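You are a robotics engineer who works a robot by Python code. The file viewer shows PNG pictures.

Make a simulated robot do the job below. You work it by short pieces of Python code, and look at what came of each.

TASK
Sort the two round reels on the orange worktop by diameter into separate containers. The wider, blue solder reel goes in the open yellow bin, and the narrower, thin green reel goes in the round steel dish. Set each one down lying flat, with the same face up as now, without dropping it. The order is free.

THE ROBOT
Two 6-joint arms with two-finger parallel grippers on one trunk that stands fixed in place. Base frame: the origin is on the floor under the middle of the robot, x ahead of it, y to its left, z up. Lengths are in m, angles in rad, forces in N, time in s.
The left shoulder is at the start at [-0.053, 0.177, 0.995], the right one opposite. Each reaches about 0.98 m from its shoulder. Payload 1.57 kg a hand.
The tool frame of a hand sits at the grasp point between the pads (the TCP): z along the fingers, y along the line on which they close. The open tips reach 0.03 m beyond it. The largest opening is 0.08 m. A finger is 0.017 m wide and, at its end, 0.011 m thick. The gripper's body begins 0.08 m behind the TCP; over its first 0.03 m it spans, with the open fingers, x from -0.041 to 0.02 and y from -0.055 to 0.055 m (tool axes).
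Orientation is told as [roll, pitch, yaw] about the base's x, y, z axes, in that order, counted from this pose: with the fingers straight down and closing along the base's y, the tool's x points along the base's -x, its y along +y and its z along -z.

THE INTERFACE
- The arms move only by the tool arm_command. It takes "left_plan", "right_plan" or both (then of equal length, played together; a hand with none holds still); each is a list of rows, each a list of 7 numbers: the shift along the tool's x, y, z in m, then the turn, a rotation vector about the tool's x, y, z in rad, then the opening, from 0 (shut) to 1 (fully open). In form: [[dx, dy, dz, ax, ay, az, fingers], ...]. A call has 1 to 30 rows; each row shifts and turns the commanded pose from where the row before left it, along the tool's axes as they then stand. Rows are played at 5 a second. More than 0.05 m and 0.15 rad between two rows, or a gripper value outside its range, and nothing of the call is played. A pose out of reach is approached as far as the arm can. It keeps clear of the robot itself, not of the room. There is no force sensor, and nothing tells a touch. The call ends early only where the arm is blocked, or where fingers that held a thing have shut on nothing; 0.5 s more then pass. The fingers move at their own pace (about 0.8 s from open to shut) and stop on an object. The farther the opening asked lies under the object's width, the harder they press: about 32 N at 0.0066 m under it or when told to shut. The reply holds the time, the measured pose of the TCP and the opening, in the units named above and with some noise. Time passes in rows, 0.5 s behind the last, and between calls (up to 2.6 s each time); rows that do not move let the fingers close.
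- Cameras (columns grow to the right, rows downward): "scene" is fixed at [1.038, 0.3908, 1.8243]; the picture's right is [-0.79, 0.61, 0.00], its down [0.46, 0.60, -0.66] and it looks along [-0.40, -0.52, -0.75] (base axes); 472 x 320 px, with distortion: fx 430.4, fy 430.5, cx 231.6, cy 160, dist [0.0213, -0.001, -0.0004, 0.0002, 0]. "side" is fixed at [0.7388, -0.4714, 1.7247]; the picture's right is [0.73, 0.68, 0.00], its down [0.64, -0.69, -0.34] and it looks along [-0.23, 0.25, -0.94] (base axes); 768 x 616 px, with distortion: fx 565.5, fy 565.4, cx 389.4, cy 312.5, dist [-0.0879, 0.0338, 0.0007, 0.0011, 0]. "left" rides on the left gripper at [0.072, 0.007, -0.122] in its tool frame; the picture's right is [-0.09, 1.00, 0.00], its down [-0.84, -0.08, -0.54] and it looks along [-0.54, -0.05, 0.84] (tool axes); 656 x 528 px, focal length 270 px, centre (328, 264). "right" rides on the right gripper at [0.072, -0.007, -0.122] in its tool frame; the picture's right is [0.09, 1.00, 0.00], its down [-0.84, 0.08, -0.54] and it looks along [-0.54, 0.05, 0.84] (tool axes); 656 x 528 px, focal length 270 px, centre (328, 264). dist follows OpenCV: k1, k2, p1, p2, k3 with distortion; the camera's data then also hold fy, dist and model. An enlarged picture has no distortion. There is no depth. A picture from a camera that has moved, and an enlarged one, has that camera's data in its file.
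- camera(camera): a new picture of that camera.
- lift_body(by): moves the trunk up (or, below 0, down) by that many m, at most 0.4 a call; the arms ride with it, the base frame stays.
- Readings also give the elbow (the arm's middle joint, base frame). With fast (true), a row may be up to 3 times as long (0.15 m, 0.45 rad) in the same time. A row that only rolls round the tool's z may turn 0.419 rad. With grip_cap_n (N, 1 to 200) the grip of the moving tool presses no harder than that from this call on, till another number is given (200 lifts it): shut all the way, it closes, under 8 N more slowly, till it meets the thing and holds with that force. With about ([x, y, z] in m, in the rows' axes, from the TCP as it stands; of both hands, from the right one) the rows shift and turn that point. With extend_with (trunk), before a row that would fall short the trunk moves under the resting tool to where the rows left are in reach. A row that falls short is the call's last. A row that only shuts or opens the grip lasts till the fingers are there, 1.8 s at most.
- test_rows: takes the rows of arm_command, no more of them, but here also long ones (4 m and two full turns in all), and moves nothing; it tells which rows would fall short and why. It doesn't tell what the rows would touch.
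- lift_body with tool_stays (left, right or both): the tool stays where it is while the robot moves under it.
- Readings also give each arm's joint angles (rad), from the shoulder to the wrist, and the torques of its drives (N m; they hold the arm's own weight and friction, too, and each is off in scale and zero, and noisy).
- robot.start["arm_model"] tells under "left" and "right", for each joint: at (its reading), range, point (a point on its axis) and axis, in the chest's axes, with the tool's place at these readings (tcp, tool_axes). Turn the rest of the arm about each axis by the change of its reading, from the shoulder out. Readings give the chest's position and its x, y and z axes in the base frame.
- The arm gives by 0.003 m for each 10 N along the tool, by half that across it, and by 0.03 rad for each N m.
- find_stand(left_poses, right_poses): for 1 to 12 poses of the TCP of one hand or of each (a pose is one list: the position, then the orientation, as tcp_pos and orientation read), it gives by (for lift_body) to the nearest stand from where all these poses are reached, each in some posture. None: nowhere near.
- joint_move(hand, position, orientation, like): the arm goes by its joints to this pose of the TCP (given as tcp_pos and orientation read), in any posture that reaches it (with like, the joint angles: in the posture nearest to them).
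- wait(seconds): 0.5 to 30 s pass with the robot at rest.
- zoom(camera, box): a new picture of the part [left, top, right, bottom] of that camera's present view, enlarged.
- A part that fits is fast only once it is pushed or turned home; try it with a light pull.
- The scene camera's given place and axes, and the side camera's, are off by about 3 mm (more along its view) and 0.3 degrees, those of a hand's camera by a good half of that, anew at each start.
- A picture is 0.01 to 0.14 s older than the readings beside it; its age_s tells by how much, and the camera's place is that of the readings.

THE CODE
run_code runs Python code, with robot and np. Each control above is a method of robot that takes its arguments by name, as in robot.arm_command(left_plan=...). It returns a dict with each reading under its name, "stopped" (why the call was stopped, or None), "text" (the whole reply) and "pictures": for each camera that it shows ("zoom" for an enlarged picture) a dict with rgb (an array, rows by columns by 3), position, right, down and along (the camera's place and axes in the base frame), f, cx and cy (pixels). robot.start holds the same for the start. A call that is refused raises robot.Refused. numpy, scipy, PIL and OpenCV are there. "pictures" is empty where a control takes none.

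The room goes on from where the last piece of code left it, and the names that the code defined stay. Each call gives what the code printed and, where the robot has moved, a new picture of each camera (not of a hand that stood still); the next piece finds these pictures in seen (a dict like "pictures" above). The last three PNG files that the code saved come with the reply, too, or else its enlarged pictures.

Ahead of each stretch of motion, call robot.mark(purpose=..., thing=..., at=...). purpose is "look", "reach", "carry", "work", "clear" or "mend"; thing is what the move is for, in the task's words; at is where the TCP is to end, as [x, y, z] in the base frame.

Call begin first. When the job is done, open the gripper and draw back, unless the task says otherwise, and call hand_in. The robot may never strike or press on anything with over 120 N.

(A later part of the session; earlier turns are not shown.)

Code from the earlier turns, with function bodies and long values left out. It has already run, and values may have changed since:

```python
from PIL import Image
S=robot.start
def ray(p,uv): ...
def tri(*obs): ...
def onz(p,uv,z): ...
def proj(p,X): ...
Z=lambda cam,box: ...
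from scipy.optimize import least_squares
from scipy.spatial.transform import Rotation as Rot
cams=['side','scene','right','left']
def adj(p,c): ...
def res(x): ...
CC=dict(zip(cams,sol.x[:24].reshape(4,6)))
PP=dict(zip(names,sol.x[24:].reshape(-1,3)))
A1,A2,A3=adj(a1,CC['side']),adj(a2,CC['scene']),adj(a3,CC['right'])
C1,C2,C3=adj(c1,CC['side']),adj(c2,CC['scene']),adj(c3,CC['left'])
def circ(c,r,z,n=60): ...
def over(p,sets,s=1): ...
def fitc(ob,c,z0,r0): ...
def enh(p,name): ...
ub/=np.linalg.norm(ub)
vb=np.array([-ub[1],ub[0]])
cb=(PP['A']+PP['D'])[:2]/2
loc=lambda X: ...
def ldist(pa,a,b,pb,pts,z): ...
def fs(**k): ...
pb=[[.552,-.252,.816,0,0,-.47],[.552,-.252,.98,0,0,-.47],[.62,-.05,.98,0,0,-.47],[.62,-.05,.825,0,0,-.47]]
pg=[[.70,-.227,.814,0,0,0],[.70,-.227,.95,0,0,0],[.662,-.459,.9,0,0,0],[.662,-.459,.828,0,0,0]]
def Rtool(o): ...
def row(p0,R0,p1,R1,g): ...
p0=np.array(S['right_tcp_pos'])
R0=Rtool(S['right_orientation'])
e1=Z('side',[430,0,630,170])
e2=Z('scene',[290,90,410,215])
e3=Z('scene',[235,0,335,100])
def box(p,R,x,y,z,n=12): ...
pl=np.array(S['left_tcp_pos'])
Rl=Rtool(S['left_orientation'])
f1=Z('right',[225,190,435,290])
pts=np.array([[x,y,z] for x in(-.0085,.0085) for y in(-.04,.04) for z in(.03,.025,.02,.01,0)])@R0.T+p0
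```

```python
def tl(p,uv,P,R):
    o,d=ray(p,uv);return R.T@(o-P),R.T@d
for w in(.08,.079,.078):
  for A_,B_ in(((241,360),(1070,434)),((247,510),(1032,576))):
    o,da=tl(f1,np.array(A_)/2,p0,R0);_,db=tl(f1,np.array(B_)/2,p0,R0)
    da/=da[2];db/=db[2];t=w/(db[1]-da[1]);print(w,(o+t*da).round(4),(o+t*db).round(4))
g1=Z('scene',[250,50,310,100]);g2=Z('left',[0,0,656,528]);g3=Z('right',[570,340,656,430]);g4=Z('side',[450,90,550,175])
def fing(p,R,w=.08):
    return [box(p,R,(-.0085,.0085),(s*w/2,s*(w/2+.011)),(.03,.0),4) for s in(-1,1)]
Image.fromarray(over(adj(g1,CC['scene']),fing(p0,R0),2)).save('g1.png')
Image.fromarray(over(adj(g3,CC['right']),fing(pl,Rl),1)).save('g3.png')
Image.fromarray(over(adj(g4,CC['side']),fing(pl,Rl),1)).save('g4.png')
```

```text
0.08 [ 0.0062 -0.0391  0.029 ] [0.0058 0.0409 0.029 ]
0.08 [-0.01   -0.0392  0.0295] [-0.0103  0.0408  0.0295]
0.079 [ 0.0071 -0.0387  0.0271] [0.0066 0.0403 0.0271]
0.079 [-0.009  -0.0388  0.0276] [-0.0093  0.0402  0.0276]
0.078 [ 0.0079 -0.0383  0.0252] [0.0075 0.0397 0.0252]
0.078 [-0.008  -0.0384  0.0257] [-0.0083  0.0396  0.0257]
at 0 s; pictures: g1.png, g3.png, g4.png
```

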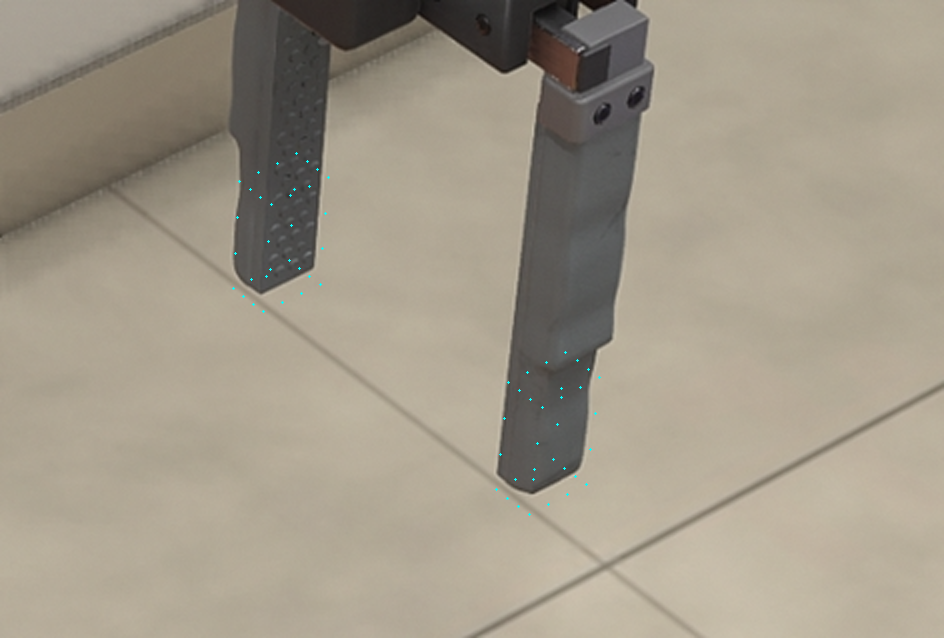

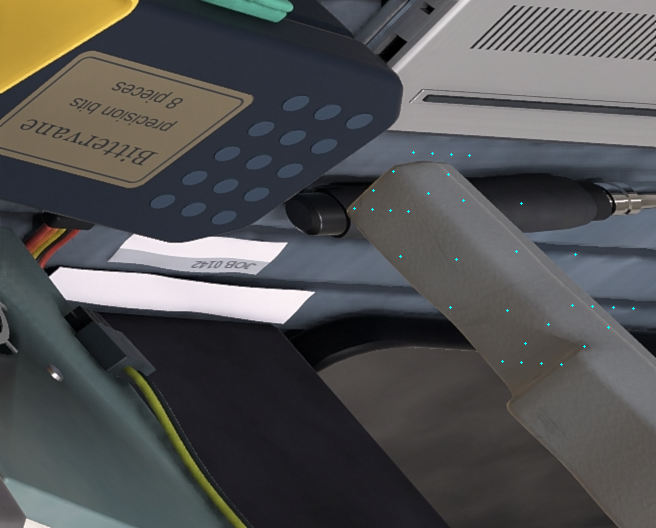

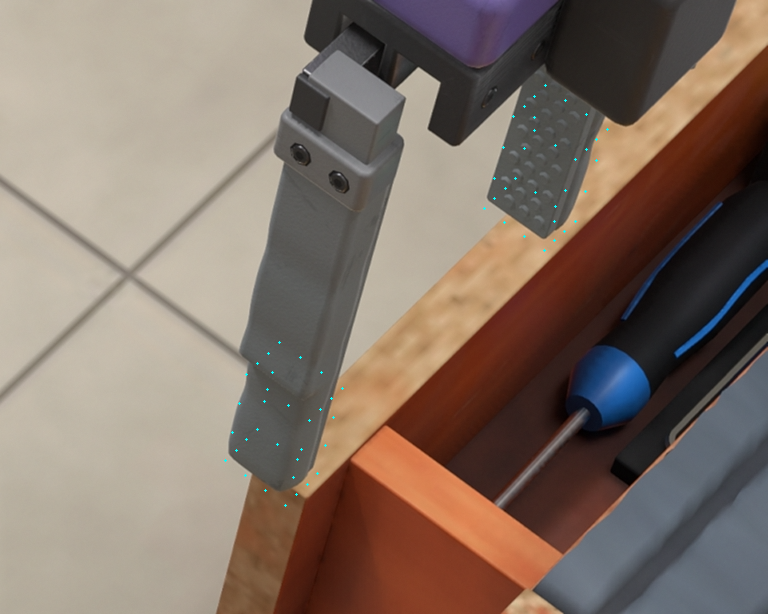

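```python
from scipy.spatial.transform import Slerp
from math import comb
cur={'p':p0.copy(),'R':Rtool([0,0,0]),'g':1.0}
def bez(P,n=400):
    P=np.array(P,float);m=len(P)-1;t=np.linspace(0,1,n)[:,None]
    return sum(comb(m,i)*t**i*(1-t)**(m-i)*P[i] for i in range(m+1))
def plan(ctrl,R1=None,g1=None,vmax=.04,rspan=(0,.85),gspan=(0,.7),nmin=3,start=None):
    c=start or cur
    C=bez([c['p']]+list(ctrl));s=np.r_[0,np.cumsum(np.linalg.norm(np.diff(C,axis=0),axis=1))]
    R1=c['R'] if R1 is None else R1;g1=c['g'] if g1 is None else g1
    sl=Slerp([0,1],Rot.from_matrix([c['R'],R1]));n=nmin
    while True:
        w=np.minimum(1,np.minimum(np.arange(1,n+1)/3.,np.arange(n,0,-1)/4.));f=np.cumsum(w)/w.sum()
        poses=[]
        for x in f:
            p=np.array([np.interp(x*s[-1],s,C[:,k]) for k in range(3)])
            a=np.clip((x-rspan[0])/(rspan[1]-rspan[0]),0,1);b=np.clip((x-gspan[0])/(gspan[1]-gspan[0]),0,1)
            poses.append({'p':p,'R':sl(a).as_matrix(),'g':float(c['g']+(g1-c['g'])*b)})
        r=np.array(rows(poses,c))
        if np.linalg.norm(r[:,:3],axis=1).max()<=vmax and np.linalg.norm(r[:,3:6],axis=1).max()<=.14:return poses
        n+=1
def rows(poses,c=None):
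    c=c or cur;out=[]
    for q in poses:
        out.append([float(v) for v in row(c['p'],c['R'],q['p'],q['R'],q['g'])]);c=q
    return out
def go(poses,**k):
    global last
    r=robot.arm_command(right_plan=rows(poses),**k);cur.update(poses[-1]);last=r
    print('stopped',r['stopped'],'cmd',cur['p'].round(4),'got',r['right_tcp_pos'],r['right_orientation'],'w',r['right_gripper_width'],'\n  q',r['right_joint angles'],'tau',r['right_joint torques'],'chest',r['chest position'],'t',r['clock'])
    return r
Rb=Rtool([0,0,-.25]);bx,by=PP['blue'][:2]
P1=plan([[bx-.04,by-.013,1.02],[bx,by,.97],[bx,by,.875]],Rb,vmax=.045)
print(len(P1),robot.test_rows(right_plan=rows(P1+[{'p':np.array(p),'R':Rb,'g':1} for p in([bx,by,.814],[bx,by,.965],[.638,-.059,.965],[.638,-.059,.822])]))['text'])
robot.mark(purpose='reach',thing='blue solder reel',at=[float(bx),float(by),.814])
r=go(P1)
```

```text
10 every row is in reach
stopped None cmd [ 0.5517 -0.2518  0.875 ] got [0.5538, -0.2536, 0.8749] [0.0, 0.004, -0.251] w 0.08 
  q [0.131, 0.595, 0.0, 1.897, 0.019, 1.436, 0.117] tau [0.77, -22.57, -0.32, -8.71, -0.01, 0.01, 0.04] chest [-0.0839, 0.0002, 0.9993] t 2.5
at 2 s; pictures: scene, right, side
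```

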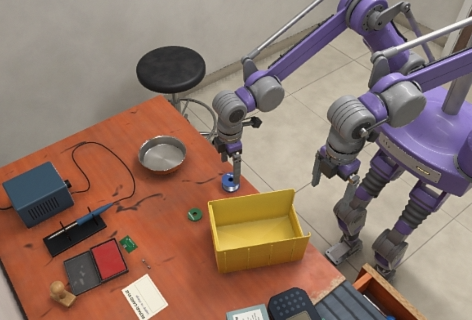

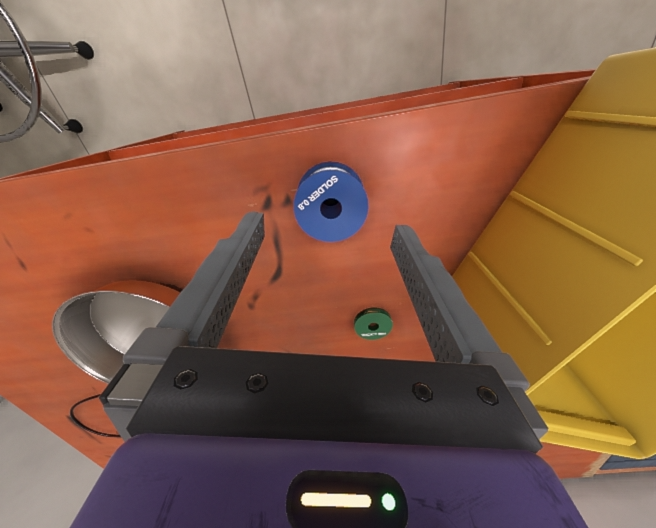

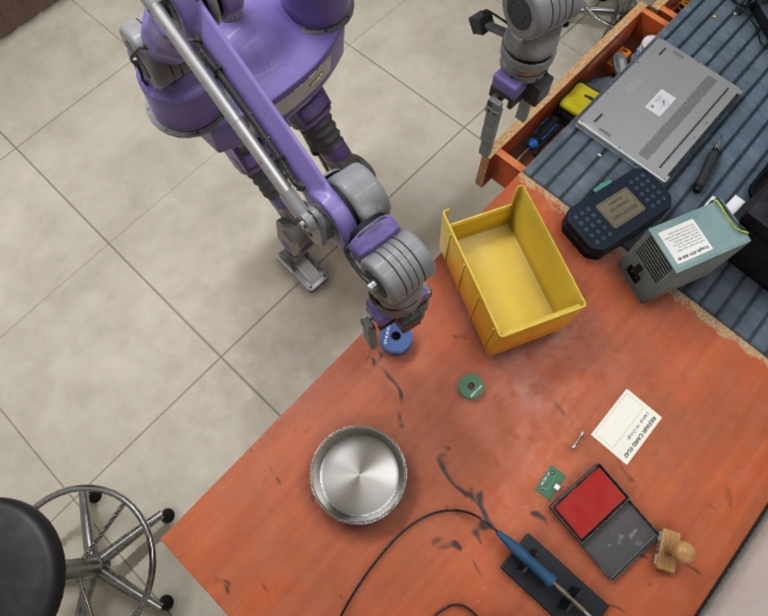

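```python
h1=Z('right',[245,145,400,265]);h2=Z('right',[320,280,430,365]);h3=Z('right',[40,270,200,395])
print(h1['position'],seen['right']['position'],last['pictures'].keys())
print(robot.camera(camera='right')['text'])
```

```text
[ 0.4831 -0.2435  0.9962] [ 0.4831 -0.2435  0.9962] dict_keys([])
taken
at 2 s; pictures: 079_zoom.png, 080_zoom.png, 081_zoom.png
```

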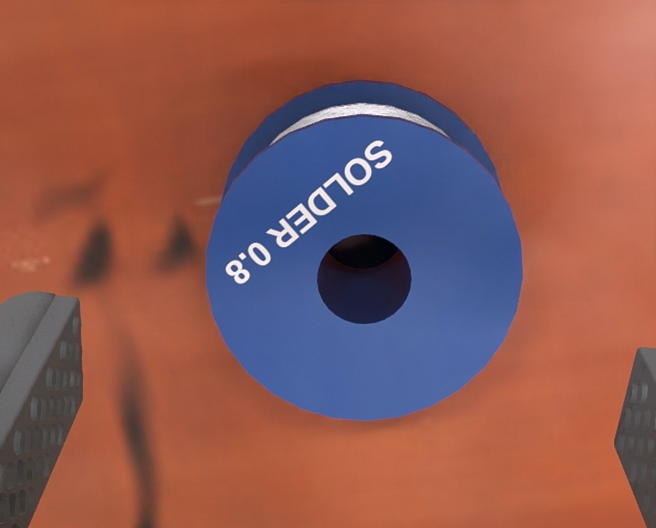

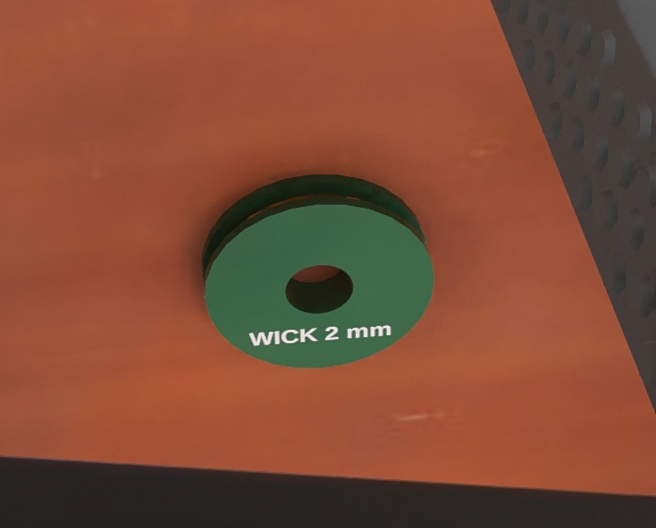

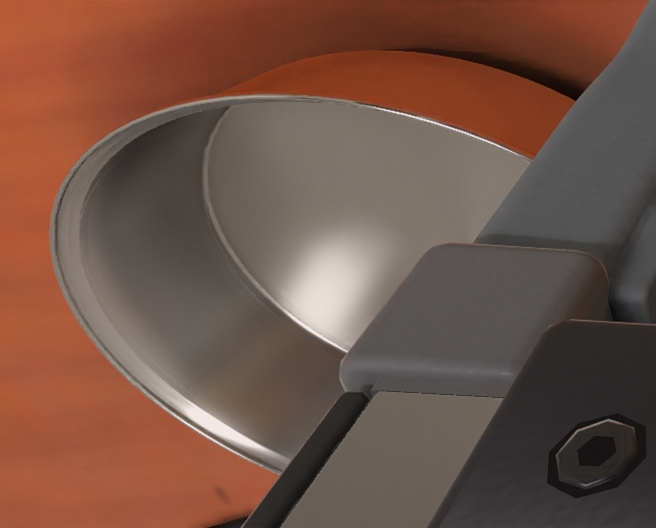

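```python
print('blue',onz(h1,(364.5,279),.8119).round(4),tri((h1,(364.5,279)),(A1,(209.5,182.5)),(A2,(307.5,89)),(C3,(371,115))))
print('blue d',np.linalg.norm(onz(h1,(206.5,275),.8119)-onz(h1,(523,275),.8119)))
print('green',onz(h2,(319.5,289.5),.7916).round(4),tri((h2,(319.5,289.5)),(A1,(592.5,439)),(A2,(144,245.5))))
print('green d',np.linalg.norm(onz(h2,(205,293),.7916)-onz(h2,(434,285),.7916)))
cg=onz(h2,(319.5,289.5),.7916)
print('green r top',[np.linalg.norm(onz(h2,uv,.7916)-cg).round(4) for uv in((325,204),(312,368))])
for uv in((325,195),(325,174)):
    print(least_squares(lambda x:np.linalg.norm(onz(h2,uv,x[0])[:2]-cg[:2])-.0211,[.78]).x)
cbl=onz(h1,(364.5,279),.8119)
print('blue bottom',least_squares(lambda x:np.linalg.norm(onz(h1,(362,80),x[0])[:2]-cbl[:2])-.0279,[.78]).x)
print('dish floor r',[np.linalg.norm(onz(h3,uv,.7973)[:2]-PP['dish'][:2]).round(4) for uv in((205,170),(260,295),(340,352))],'rim',[np.linalg.norm(onz(h3,uv,.8253)[:2]-PP['dish'][:2]).round(4) for uv in((51,235),(280,95),(200,432))])
```

```text
blue [ 0.5532 -0.2525  0.8119] (array([ 0.552 , -0.2519,  0.8122]), [0.0011, 0.0002, 0.0005, 0.0006])
blue d 0.053535814693239966
green [ 0.6979 -0.229   0.7916] (array([ 0.6997, -0.2278,  0.7904]), [0.0012, 0.0012, 0.0001])
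green d 0.0405216872848522
green r top [np.float64(0.0204), np.float64(0.0202)]
[0.7901454]
[0.78482943]
blue bottom [0.79125407]
dish floor r [np.float64(0.058), np.float64(0.0568), np.float64(0.056)] rim [np.float64(0.0692), np.float64(0.0762), np.float64(0.0659)]
at 2 s; pictures: none, as the robot has not moved
```

```python
p1=np.array(last['right_tcp_pos']);R1_=Rtool(last['right_orientation'])
i1=Z('scene',[195,140,270,200]);i2=Z('side',[345,285,465,385]);i3=Z('left',[225,190,435,290])
Image.fromarray(over(i1,[],2)).save('i1.png');Image.fromarray(over(i2,[],1)).save('i2.png');Image.fromarray(over(i3,[],2)).save('i3.png')
for s in(-1,1):
    for x in(-.008,.008):
        X=p1+R1_@[x,s*.04,.028];print(s,x,(proj(i1,X)*2).round(),proj(i2,X).round())
```

```text
-1 -0.008 [352. 257.] [223. 374.]
-1 0.008 [404. 240.] [191. 326.]
1 -0.008 [464. 463.] [475. 219.]
1 0.008 [518. 444.] [442. 171.]
at 2 s; pictures: i1.png, i2.png, i3.png
```

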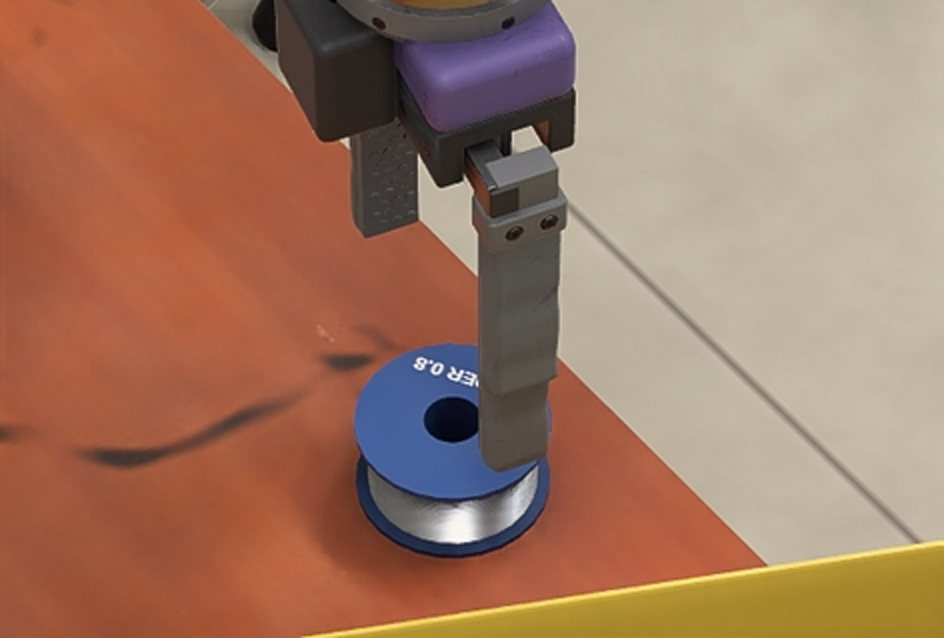

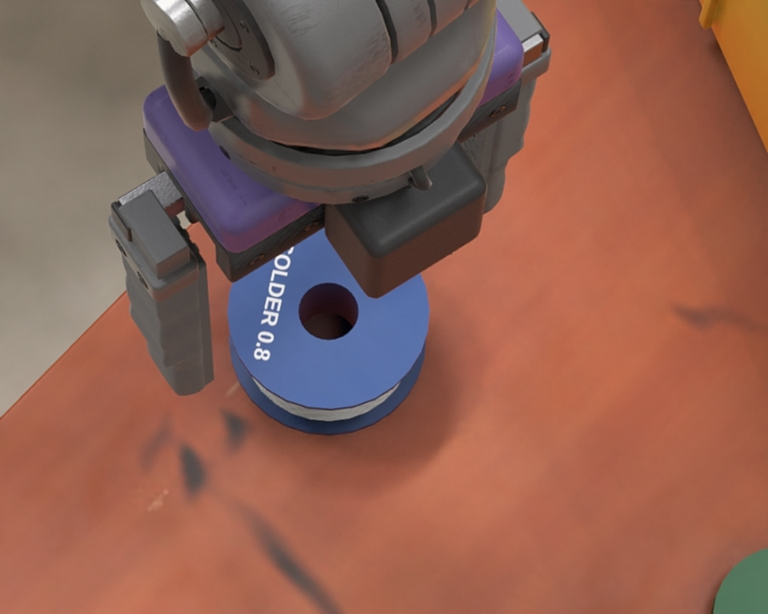

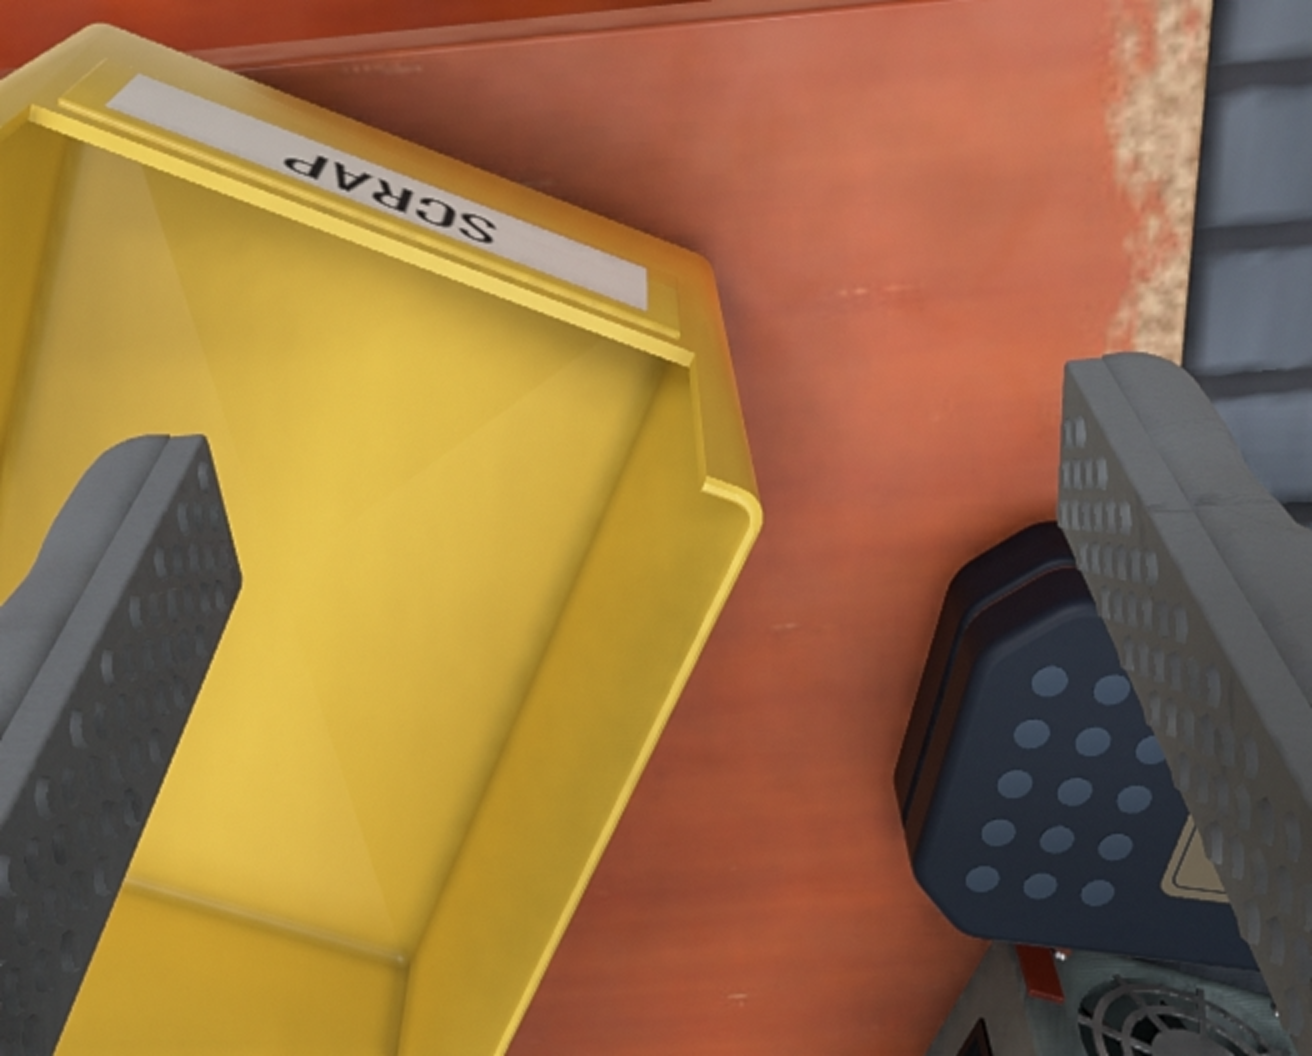

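```python
poses={'r0':(p0,R0),'r1':(p1,R1_),'l':(pl,Rl)}
V={}
def reg(name,p,cam,pose=None):V[name]=(p,cam,pose)
for n in 'a1 b1 c1 d1 g4 i2'.split():reg(n,globals()[n],'side')
for n in 'a2 b2 c2 d2 g1 i1'.split():reg(n,globals()[n],'scene')
for n in 'a3 f1'.split():reg(n,globals()[n],'right','r0')
for n in 'h1 h2 h3'.split():reg(n,globals()[n],'right','r1')
for n in 'b3 c3 d3 i3'.split():reg(n,globals()[n],'left','l')
H=lambda u,v:(u/2,v/2)
TIP=[('f1','r0',-1,1,H(241,360)),('f1','r0',-1,-1,H(247,510)),('f1','r0',1,1,H(1070,434)),('f1','r0',1,-1,H(1032,576)),
('i3','l',-1,1,H(205,436)),('i3','l',-1,-1,H(242,582)),('i3','l',1,1,H(1065,363)),('i3','l',1,-1,H(1058,515)),
('g1','r0',-1,-1,H(261,293)),('g1','r0',-1,1,H(313,268)),('g1','r0',1,-1,H(497,475)),('i1','r1',-1,-1,H(365,237)),('i1','r1',-1,1,H(417,222)),
('i2','r1',-1,-1,(213,380)),('g4','l',1,1,(488,200)),('g4','l',1,-1,(545,238))]
WID={'r0':.08,'r1':.08,'l':.08}
PT={'blue':[('a1',(209.5,182.5)),('a2',(307.5,89)),('a3',(315,173.5)),('c3',(371,115)),('h1',(364.5,279))],
'green':[('a1',(592.5,439)),('a2',(144,245.5)),('a3',(314.7,436)),('c3',(590,353.5)),('h2',(319.5,289.5))],
'dish':[('c1',(382,302)),('c2',(239,175))]}
CI={'bt':('blue',True,.028,{'a1':[(125.5,183),(293.5,183),(209.5,102.5),(209.5,263)],'a2':[(265.5,90),(350,88),(307,55.5),(308,122.5)],'a3':[(233,175),(397,169),(316,105),(313,237)],'h1':[(206.5,275),(523,275),(364,116),(364,420.5)],'c3':[(298.5,88),(443,138),(345,51),(400,173.5)]}),
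'gt':('green',True,.021,{'a1':[(529,439),(657,439),(592,377),(593,501)],'a2':[(111,246),(177,245),(144,219)],'a3':[(263,436),(367,434),(315,400),(314,471)],'h2':[(205,293),(434,280),(325,204),(312,368)]}),
'bb':('blue',False,'bt',{'a1':[(210,285)],'a2':[(307,148)],'a3':[(310,60)],'c3':[(480,105),(390,29)],'h1':[(362,80)]}),
'gb':('green',False,'gt',{'a2':[(144,281)],'a3':[(315,386)],'c3':[(585,313)],'h2':[(325,174)]}),
'df':('dish',True,.063,{'c1':[(199,310),(567,300),(384,116),(380,498)],'c2':[(245,109),(149,180)],'c3':[(170,425)],'h3':[(203,170),(258,296),(340,354)]}),
'dr':('dish',False,.0746,{'c1':[(154,310),(602,300),(380,72),(378,537)],'c2':[(236,70),(125,160),(344,142),(226,232)],'c3':[(150,479),(236,425)],'h3':[(51,235),(280,95),(200,432)]})}
def BA(extra=None,X0=None,verbose=True):
    par={c:np.zeros(6) for c in cams};par.update({k:np.zeros(6) for k in poses})
    par.update({k:(PP[k].copy() if k in PP else np.array(tri(*[(V[v][0],uv) for v,uv in PT[k]])[0])) for k in PT});par['tip']=np.array([.0082,0,.029])
    for k,(c,same,r,_) in CI.items():
        if not same:par[k+'z']=np.array([.8])
        if not isinstance(r,str):par[k+'r']=np.array([r])
    par.update(X0 or {})
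    keys=list(par);idx=np.cumsum([0]+[len(par[k]) for k in keys])
    un=lambda x:{k:x[idx[i]:idx[i+1]] for i,k in enumerate(keys)}
    def view(Q,n):
        p,c,ps=V[n];M=np.c_[p['right'],p['down'],p['along']]
        q=adj(p,np.r_[M@Q[c][:3],M@Q[c][3:]])
        if ps:
            e=Q[ps];q=adj(q,np.r_[e[:3]+np.cross(e[3:],q['position']-poses[ps][0]),e[3:]])
        return q
    def rs(x):
        Q=un(x);W={n:view(Q,n) for n in V};r={}
        for v,ps,s,xs,uv in TIP:
            P,R=poses[ps];d=R@[xs*Q['tip'][0],s*(WID[ps]/2+Q['tip'][1]),Q['tip'][2]];X=P+d+Q[ps][:3]+np.cross(Q[ps][3:],d)
            r[('tip',v,s,xs)]=(proj(W[v],X)-uv)/2.
        for k in PT:
            for v,uv in PT[k]:r[(k,v)]=(proj(W[v],Q[k])-uv)/1.
        for k,(c,same,rr,ob) in CI.items():
            z=Q[c][2] if same else Q[k+'z'][0];rad=Q[(rr if isinstance(rr,str) else k)+'r'][0]
            for v,L in ob.items():r[(k,v)]=np.array([np.linalg.norm(onz(W[v],uv,z)[:2]-Q[c][:2])-rad for uv in L])/(.0006 if c=='dish' else .0003)
        for c in cams:
            s=1 if c in('side','scene') else .6
            r[c]=Q[c]/(s*np.array([.003,.003,.008,.004,.004,.004]))
        for ps in poses:r[ps]=Q[ps]/np.array([.0007]*3+[.002]*3)
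        r['tip']=(Q['tip']-[.0082,0,.03])/[.0005,.001,.003]
        if extra:r.update(extra(Q,W))
        return r
    s=least_squares(lambda x:np.concatenate(list(rs(x).values())),np.concatenate([par[k] for k in keys]),x_scale=.001)
    sd=un(np.sqrt(np.diag(np.linalg.inv(s.jac.T@s.jac))));Q=un(s.x)
    print('cost',s.cost,len(s.fun)-len(s.x))
    for k in keys:print(k,Q[k].round(4),'+-',sd[k].round(4) if len(sd[k])<4 else '')
    print({k:v.round(1) for k,v in rs(s.x).items() if np.abs(v).max()>2.2})
    return Q,{n:view(Q,n) for n in V}
np.set_printoptions(suppress=True,linewidth=150)
Q,W=BA()
```

```text
cost 21.048341131543445 108
side [ 0.0006 -0.0009 -0.0025  0.0004  0.      0.0036] +- 
scene [ 0.0003  0.0007 -0.0011 -0.0026 -0.0026  0.0021] +- 
right [-0.0009 -0.0005 -0.0058  0.0009  0.0019 -0.0012] +- 
left [ 0.0006 -0.002   0.0001  0.0011  0.001   0.0003] +- 
r0 [ 0.0003 -0.0005  0.0002 -0.001  -0.0002 -0.0005] +- 
r1 [-0.0007  0.0003  0.0002  0.0022  0.0003  0.001 ] +- 
l [ 0.0004  0.0001 -0.0004  0.0005  0.0002  0.0001] +- 
blue [ 0.5518 -0.2523  0.8088] +- [0.0006 0.0005 0.0018]
green [ 0.7012 -0.2274  0.7886] +- [0.0007 0.0006 0.0019]
dish [ 0.6629 -0.4607  0.7947] +- [0.0008 0.0009 0.002 ]
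tip [0.008  0.001  0.0283] +- [0.0001 0.0002 0.0016]
btr [0.028] +- [0.0001]
gtr [0.021] +- [0.0001]
bbz [0.7812] +- [0.0018]
gbz [0.781] +- [0.0019]
dfr [0.0632] +- [0.0003]
drz [0.8224] +- [0.0019]
drr [0.075] +- [0.0003]
{('tip', 'i2', -1, -1): array([ 2.3, -0.7])}
at 2 s; pictures: none, as the robot has not moved
```

```python
t=cur['p']+[-.001,.001,0];t[2]=.812
P2=plan([t],vmax=.025)
P2+=[dict(P2[-1]),dict(P2[-1],g=0.0)]
r=go(P2,grip_cap_n=18)
```

```text
stopped None cmd [ 0.5507 -0.2508  0.812 ] got [0.5525, -0.2527, 0.8111] [0.0, 0.004, -0.251] w 0.0552 
  q [0.127, 0.691, 0.0, 2.046, 0.019, 1.435, 0.12] tau [0.72, -23.08, -0.37, -7.9, -0.01, -0.01, 0.07] chest [-0.0838, 0.0002, 0.9993] t 5.2
at 5 s; pictures: scene, right, side
```

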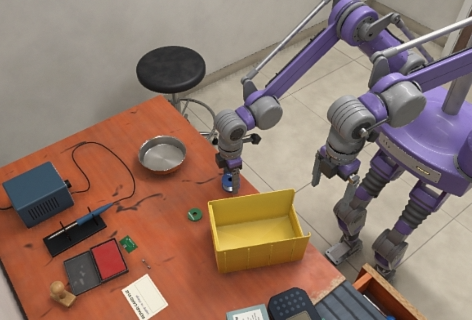

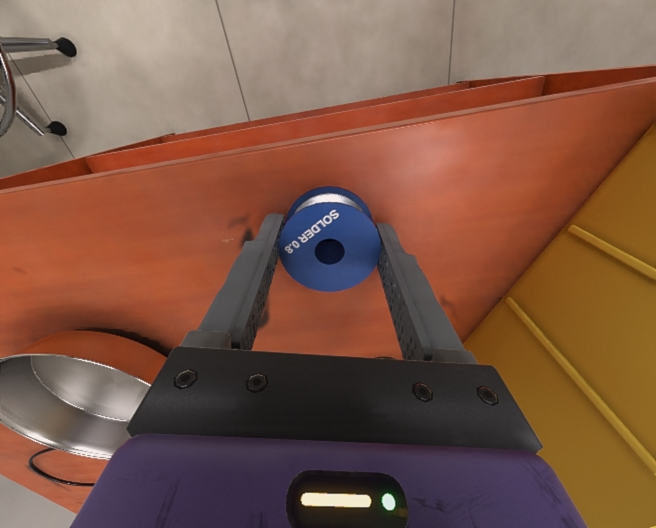

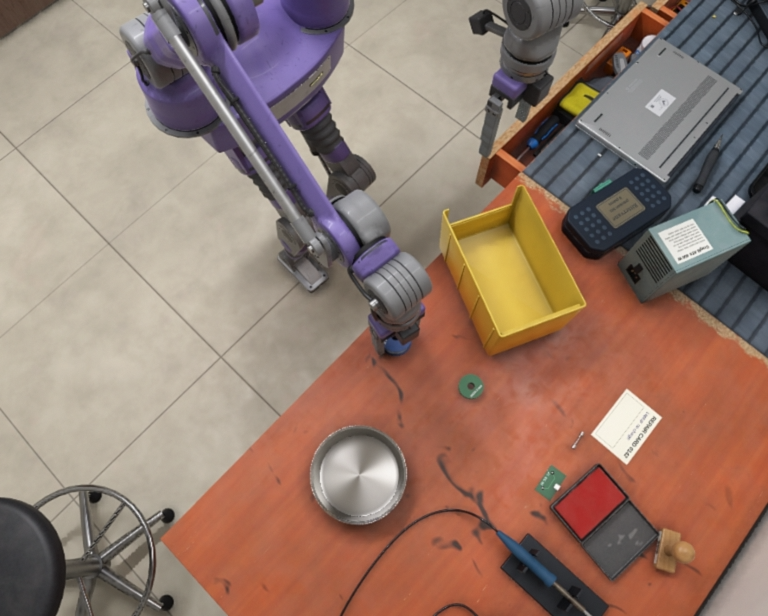

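```python
p2=np.array(last['right_tcp_pos']);R2_=Rtool(last['right_orientation'])
j1=Z('scene',[205,160,255,200]);j2=Z('right',[245,170,415,305]);j3=Z('left',[70,170,170,260])
Image.fromarray(over(j1,[],2)).save('j1.png');Image.fromarray(over(j2,[],1)).save('j2.png');Image.fromarray(over(j3,[],1)).save('j3.png')
D1,D2,D3=W['d1'],W['d2'],W['d3']
for z in (.783,.786,.789,.792,.795):
    print(z,'+y',[loc(onz(p,uv,z))[1].item() for p,uv in[(D1,(405,140)),(D1,(587,505)),(D3,(384,462)),(D3,(505,178))]],'-y',[loc(onz(p,uv,z))[1].item() for p,uv in[(D2,(52,178)),(D2,(355,130)),(D3,(222,72)),(D3,(178,270))]])
    print('    ',ldist(D2,(225,235),(350,138),D1,[(190,288),(290,345)],z),ldist(D3,(335,340),(377,455),D1,[(410,420),(540,515)],z))
print(tri((W['b1'],(338,511)),(W['b2'],(86,79))),tri((W['b1'],(406,52)),(W['b2'],(381,177)),(W['b3'],(478,204))))
```

```text
0.783 +y [0.0721, 0.0713, 0.0696, 0.0696] -y [-0.0707, -0.0699, -0.0677, -0.0689]
     [-0.0013, -0.0066] [0.0093, 0.0059]
0.786 +y [0.0708, 0.0701, 0.0691, 0.0691] -y [-0.0689, -0.068, -0.0671, -0.0682]
     [0.0012, -0.004] [0.0068, 0.0034]
0.789 +y [0.0696, 0.0688, 0.0687, 0.0686] -y [-0.067, -0.0661, -0.0665, -0.0676]
     [0.0038, -0.0015] [0.0043, 0.0009]
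0.792 +y [0.0683, 0.0676, 0.0682, 0.0681] -y [-0.0651, -0.0643, -0.0658, -0.0669]
     [0.0064, 0.0011] [0.0018, -0.0015]
0.795 +y [0.0671, 0.0663, 0.0677, 0.0676] -y [-0.0632, -0.0624, -0.0652, -0.0663]
     [0.0089, 0.0037] [-0.0006, -0.004]
(array([ 0.6905, -0.167 ,  0.9047]), [0.0003, 0.0003]) (array([0.551 , 0.0675, 0.9042]), [0.0002, 0.0002, 0.0003])
at 5 s; pictures: j1.png, j2.png, j3.png
```

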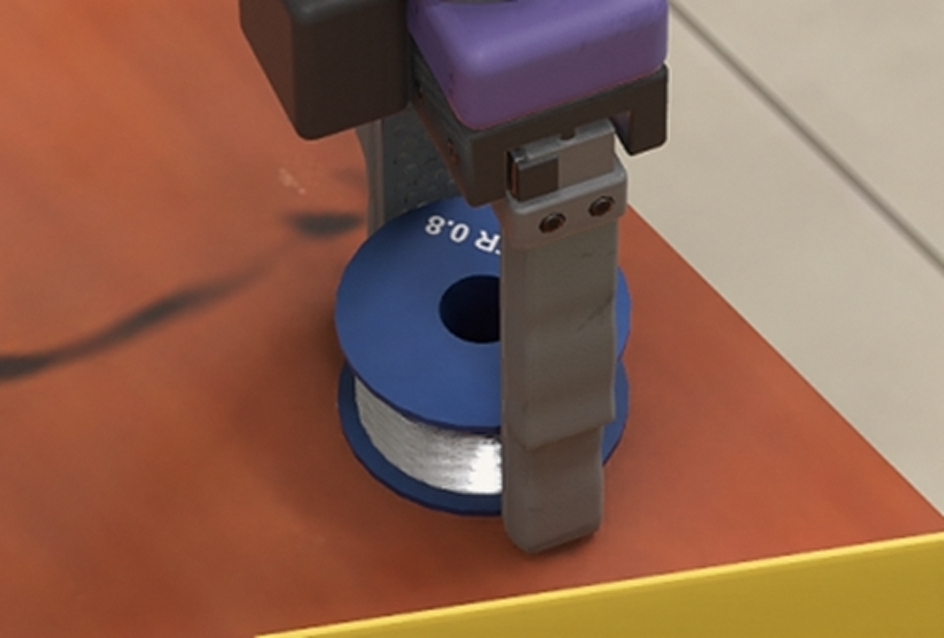

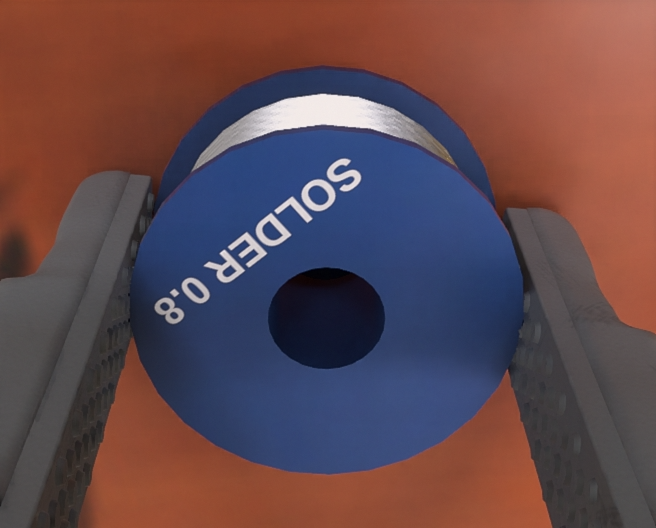

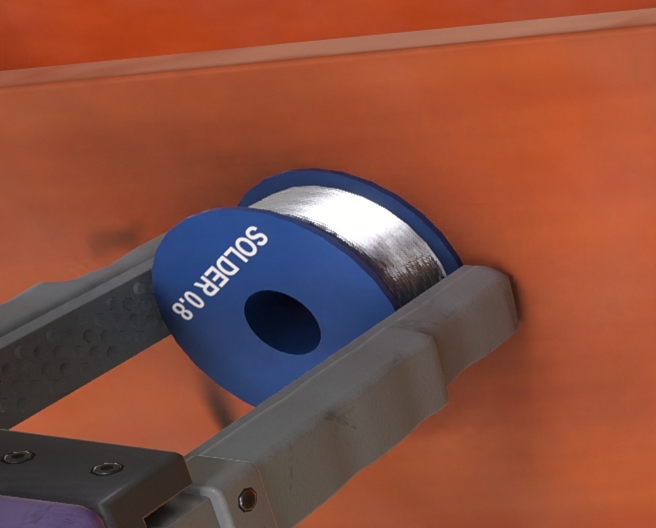

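```python
poses['r2']=(p2,R2_);WID['r2']=.0555;reg('j2',j2,'right','r2');reg('j3',j3,'left','l');reg('j1',j1,'scene')
TIP+=[('j2','r2',-1,1,(150,177)),('j2','r2',1,1,(507,209))]
PT['blue2']=[('j2',(326.5,319.5)),('j3',(283,322.5)),('j1',H(483,308.5))]
CI['bt2']=('blue2',True,'bt',{'j2':[(132,310),(524,310),(328,128),(328,474)],'j3':[(152,272),(225,208)],'j1':[H(335,315),H(480,426),H(632,308)]})
CI['bb2']=('blue2',False,'bt',{'j2':[(328,66)],'j3':[(312,169)],'j1':[H(480,517)]})
def ex(Q,W):return {'same':np.array([Q['blue2'][2]-Q['blue'][2],Q['bb2z'][0]-Q['bbz'][0],Q['gbz'][0]-Q['bbz'][0]])/.0002}
Q,W=BA(ex)
from scipy.spatial import cKDTree
cb2=cb+[.0008,.0005]
wall=[]
for z in np.arange(.781,.9065,.0025):
    for u in np.arange(-.117,.1171,.002):wall+=[np.r_[cb2+u*ub+s*v*vb,z] for s in(-1,1) for v in(.069,.075)]
    for v in np.arange(-.075,.0751,.002):
        wall+=[np.r_[cb2+u*ub+v*vb,z] for u in(.105,.118)]
        if z<.86:wall+=[np.r_[cb2-.11*ub+v*vb,z]]
WT=cKDTree(np.array(wall))
def hand_pts(q,w,reel=None):
    p,R=q['p'],q['R'];B=lambda *a:box(p,R,*a,n=20)
    L=[B((-.02,.02),(-.041,.041),(-.08,-.115)),B((-.041,-.02),(-.02,.02),(-.08,-.12)),B((.06,.1),(-.03,.015),(-.115,-.16)),circ([0,0],.037,-.115)@R.T+p]
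    for s in(-1,1):L+=[B((-.0085,.0085),(s*w/2,s*(w/2+.012)),(.029,0)),B((-.011,.011),(s*w/2,s*(w/2+.016)),(0,-.1))]
    if reel:L+=[circ([0,0],reel,.031)@R.T+p]
    return np.vstack(L)
off=np.array([.002,-.002,-.0005])
def clear(P,w=None,reel=None):
    out=[];c=cur
    for q in P:
        m=9
        for a in(.25,.5,.75,1):
            qq={'p':c['p']+(q['p']-c['p'])*a+off,'R':q['R']};m=min(m,WT.query(hand_pts(qq,w or q['g']*.08,reel))[0].min())
        out.append(round(m*1000));c=q
    return out
tb=cb2+.015*ub-off[:2];print(tb)
s=cur['p']
P3=plan([[s[0],s[1],.96],[s[0],s[1],1.0],[tb[0]-.01,tb[1]-.02,1.0],[tb[0]+.002,tb[1]+.01,1.0],[tb[0],tb[1],.99],[tb[0],tb[1],.84]],vmax=.036)
print(len(P3),clear(P3,.056,.028));print(np.array([q['p'] for q in P3]).round(3))
print(robot.test_rows(right_plan=rows(P3))['text'])
```

```text
cost 28.633612391280526 129
side [ 0.0007 -0.0009 -0.0023  0.0003  0.0001  0.0034] +- 
scene [ 0.0004  0.001  -0.0007 -0.0025 -0.0028  0.0022] +- 
right [-0.0012 -0.0003 -0.006   0.0012  0.0025 -0.0013] +- 
left [ 0.0005 -0.0021  0.      0.001   0.0011  0.0003] +- 
r0 [ 0.0003 -0.0004  0.0001 -0.0008 -0.0003 -0.0004] +- 
r1 [-0.0006  0.0006  0.0002  0.0024  0.0004  0.001 ] +- 
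l [ 0.0004  0.0001 -0.0004  0.0006  0.      0.0001] +- 
r2 [-0.0002 -0.0004  0.0001 -0.      0.0002  0.    ] +- 
blue [ 0.552  -0.2522  0.8088] +- [0.0005 0.0004 0.0017]
green [ 0.7013 -0.2273  0.7888] +- [0.0007 0.0005 0.0018]
dish [ 0.6631 -0.4606  0.7948] +- [0.0007 0.0008 0.0019]
blue2 [ 0.552  -0.2526  0.8089] +- [0.0005 0.0005 0.0017]
tip [0.0081 0.001  0.0284] +- [0.0001 0.0002 0.0016]
btr [0.028] +- [0.0001]
gtr [0.021] +- [0.0001]
bbz [0.7811] +- [0.0018]
gbz [0.7811] +- [0.0018]
dfr [0.0632] +- [0.0003]
drz [0.8225] +- [0.0019]
drr [0.075] +- [0.0002]
bb2z [0.7811] +- [0.0018]
{('tip', 'i2', -1, -1): array([ 2.6, -0.8])}
[ 0.63215516 -0.05447083]
16 [92, 91, 89, 82, 71, 54, 46, 47, 51, 49, 34, 27, 23, 23, 24, 24]
[[ 0.551 -0.251  0.823]
 [ 0.551 -0.251  0.846]
 [ 0.552 -0.249  0.881]
 [ 0.554 -0.242  0.914]
 [ 0.56  -0.227  0.944]
 [ 0.57  -0.202  0.966]
 [ 0.582 -0.173  0.98 ]
 [ 0.595 -0.142  0.988]
 [ 0.608 -0.11   0.99 ]
 [ 0.621 -0.079  0.984]
 [ 0.63  -0.058  0.96 ]
 [ 0.632 -0.054  0.926]
 [ 0.632 -0.054  0.892]
 [ 0.632 -0.054  0.866]
 [ 0.632 -0.054  0.849]
 [ 0.632 -0.054  0.84 ]]
every row is in reach
at 5 s; pictures: scene, side
```

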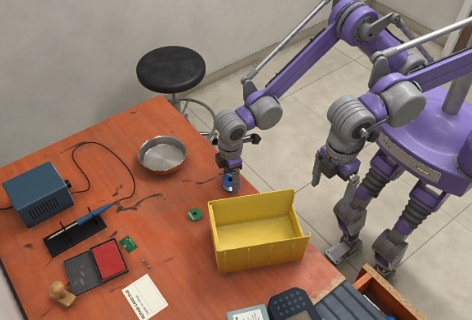

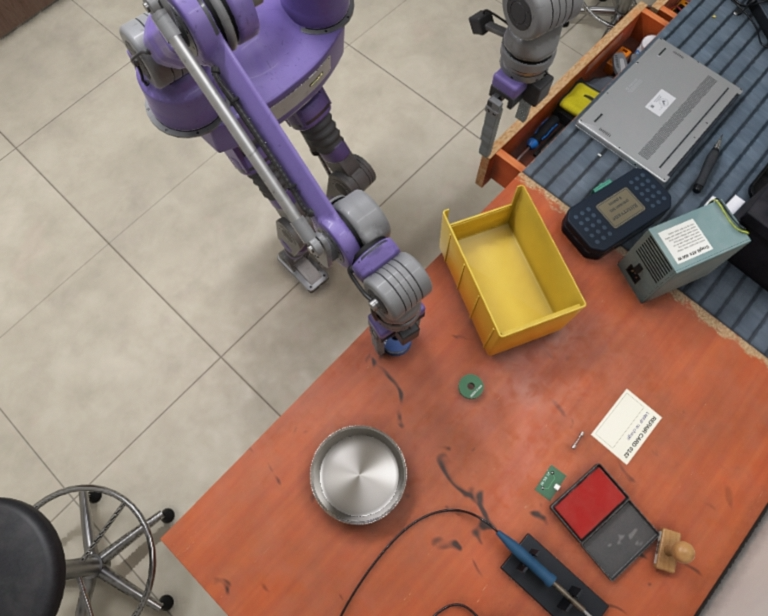

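```python
k1=Z('side',[280,140,480,330]);k2=Z('scene',[200,55,330,150]);k3=Z('scene',[315,60,445,160])
print(last['right_elbow'],last['left_elbow'],last['left_tcp_pos'])
wr=p2+[0,0,.22];el=np.array(last['right_elbow']);fa=(wr-el)/np.linalg.norm(wr-el);la=np.cross([0,0,1],fa);la/=np.linalg.norm(la);up=np.cross(fa,la)
def cyl(c,ax,r,ls,n=30):
    a=np.cross(ax,[0,0,1]);a/=np.linalg.norm(a);b=np.cross(ax,a);t=np.linspace(0,2*np.pi,n)[:,None]
    return np.vstack([c+l*ax+r*(np.cos(t)*a+np.sin(t)*b) for l in ls])
sets=[np.array([wr-fa*t for t in np.arange(0,.3,.02)]),cyl(wr,la,.033,(-.035,.035)),cyl(wr-.1*fa,la,.037,(.065,))]
wl=pl+[0,0,.22];ell=np.array(last['left_elbow']);fl=(wl-ell)/np.linalg.norm(wl-ell);ll=np.cross([0,0,1],fl);ll/=np.linalg.norm(ll)
sets+=[np.array([wl-fl*t for t in np.arange(0,.3,.02)]),cyl(wl,ll,.033,(-.035,.035)),cyl(wl-.1*fl,ll,.037,(.065,))]
Image.fromarray(over(k1,sets,1)).save('k1.png');Image.fromarray(over(k2,sets,2)).save('k2.png');Image.fromarray(over(k3,sets,2)).save('k3.png')
```

```text
[0.1971, -0.2037, 1.2292] [0.0943, 0.1514, 1.3052] [0.4947, 0.0532, 1.0331]
at 5 s; pictures: k1.png, k2.png, k3.png
```

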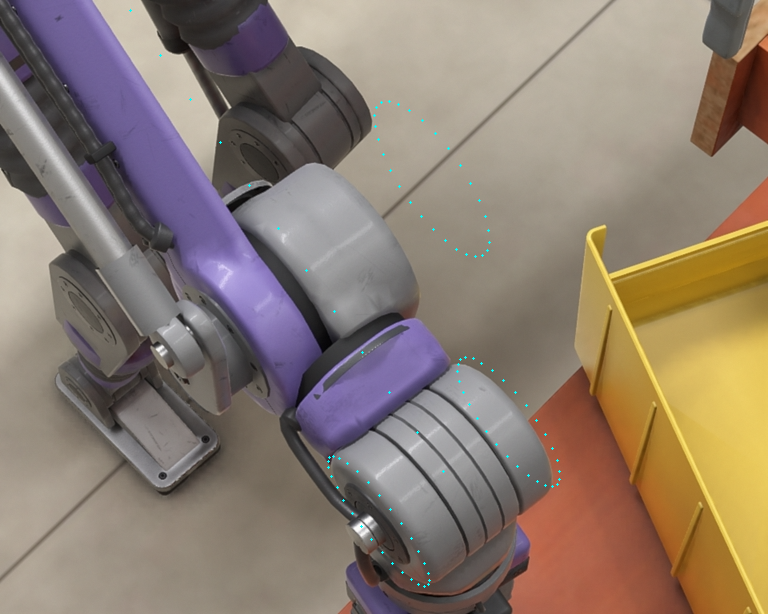

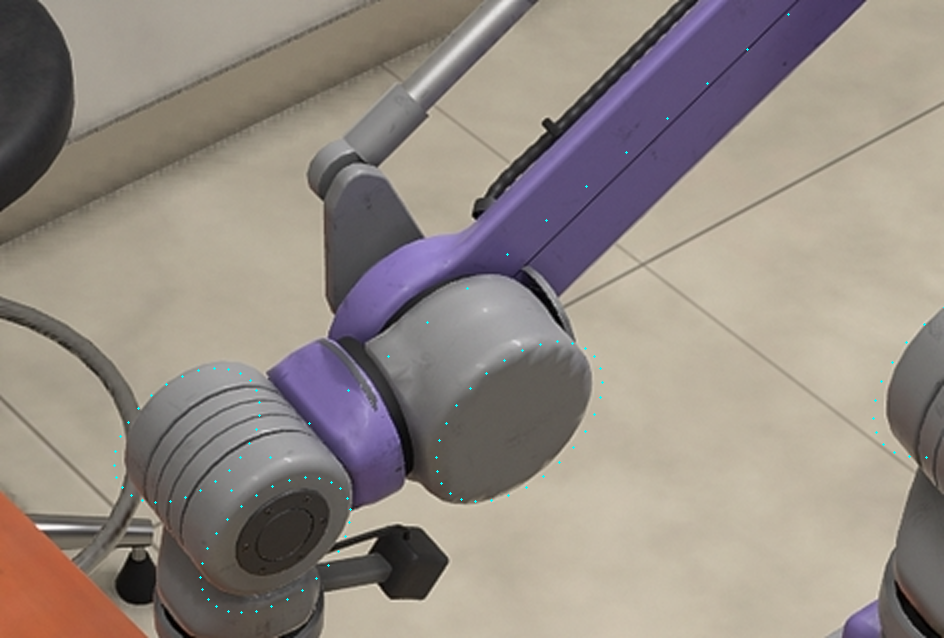

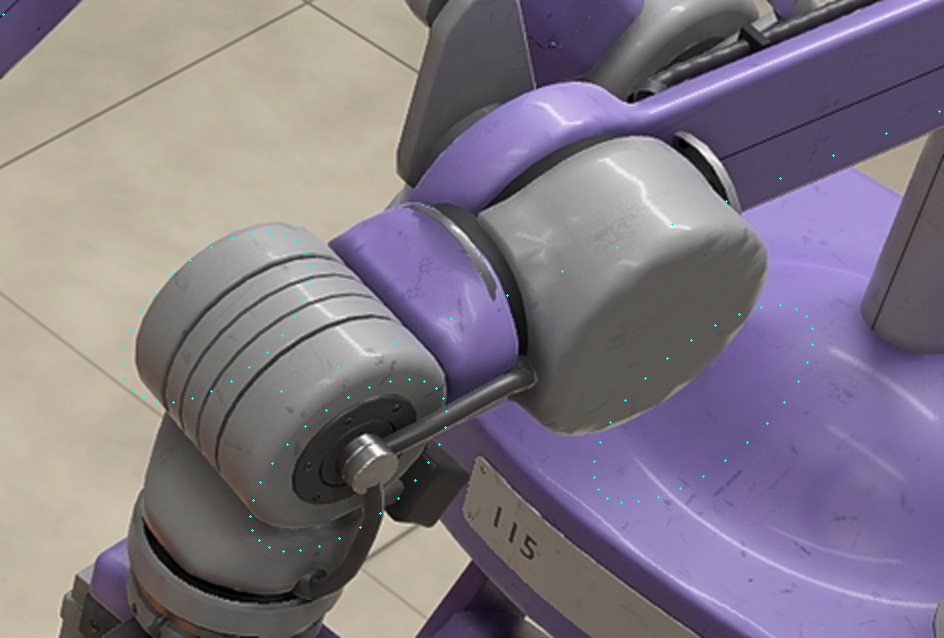

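```python
robot.mark(purpose='carry',thing='blue solder reel',at=[.634,-.056,.819])
r=go(P3)
p3=np.array(last['right_tcp_pos']);R3_=Rtool(last['right_orientation'])
m1=Z('left',[185,155,360,330]);m2=Z('right',[130,60,530,380]);m3=Z('scene',[205,185,315,260])
enh(m1,'m1.png');enh(m2,'m2.png');enh(m3,'m3.png')
```

```text
stopped None cmd [ 0.6322 -0.0545  0.84  ] got [0.6343, -0.0544, 0.8388] [0.0, 0.004, -0.251] w 0.0552 
  q [-0.178, 0.908, 0.0, 1.737, -0.023, 1.436, 0.429] tau [0.04, -27.52, -0.38, -9.49, -0.01, 0.03, 0.05] chest [-0.0837, 0.0002, 0.9994] t 8.8
at 9 s; pictures: scene, right, side, m1.png, m2.png, m3.png
```

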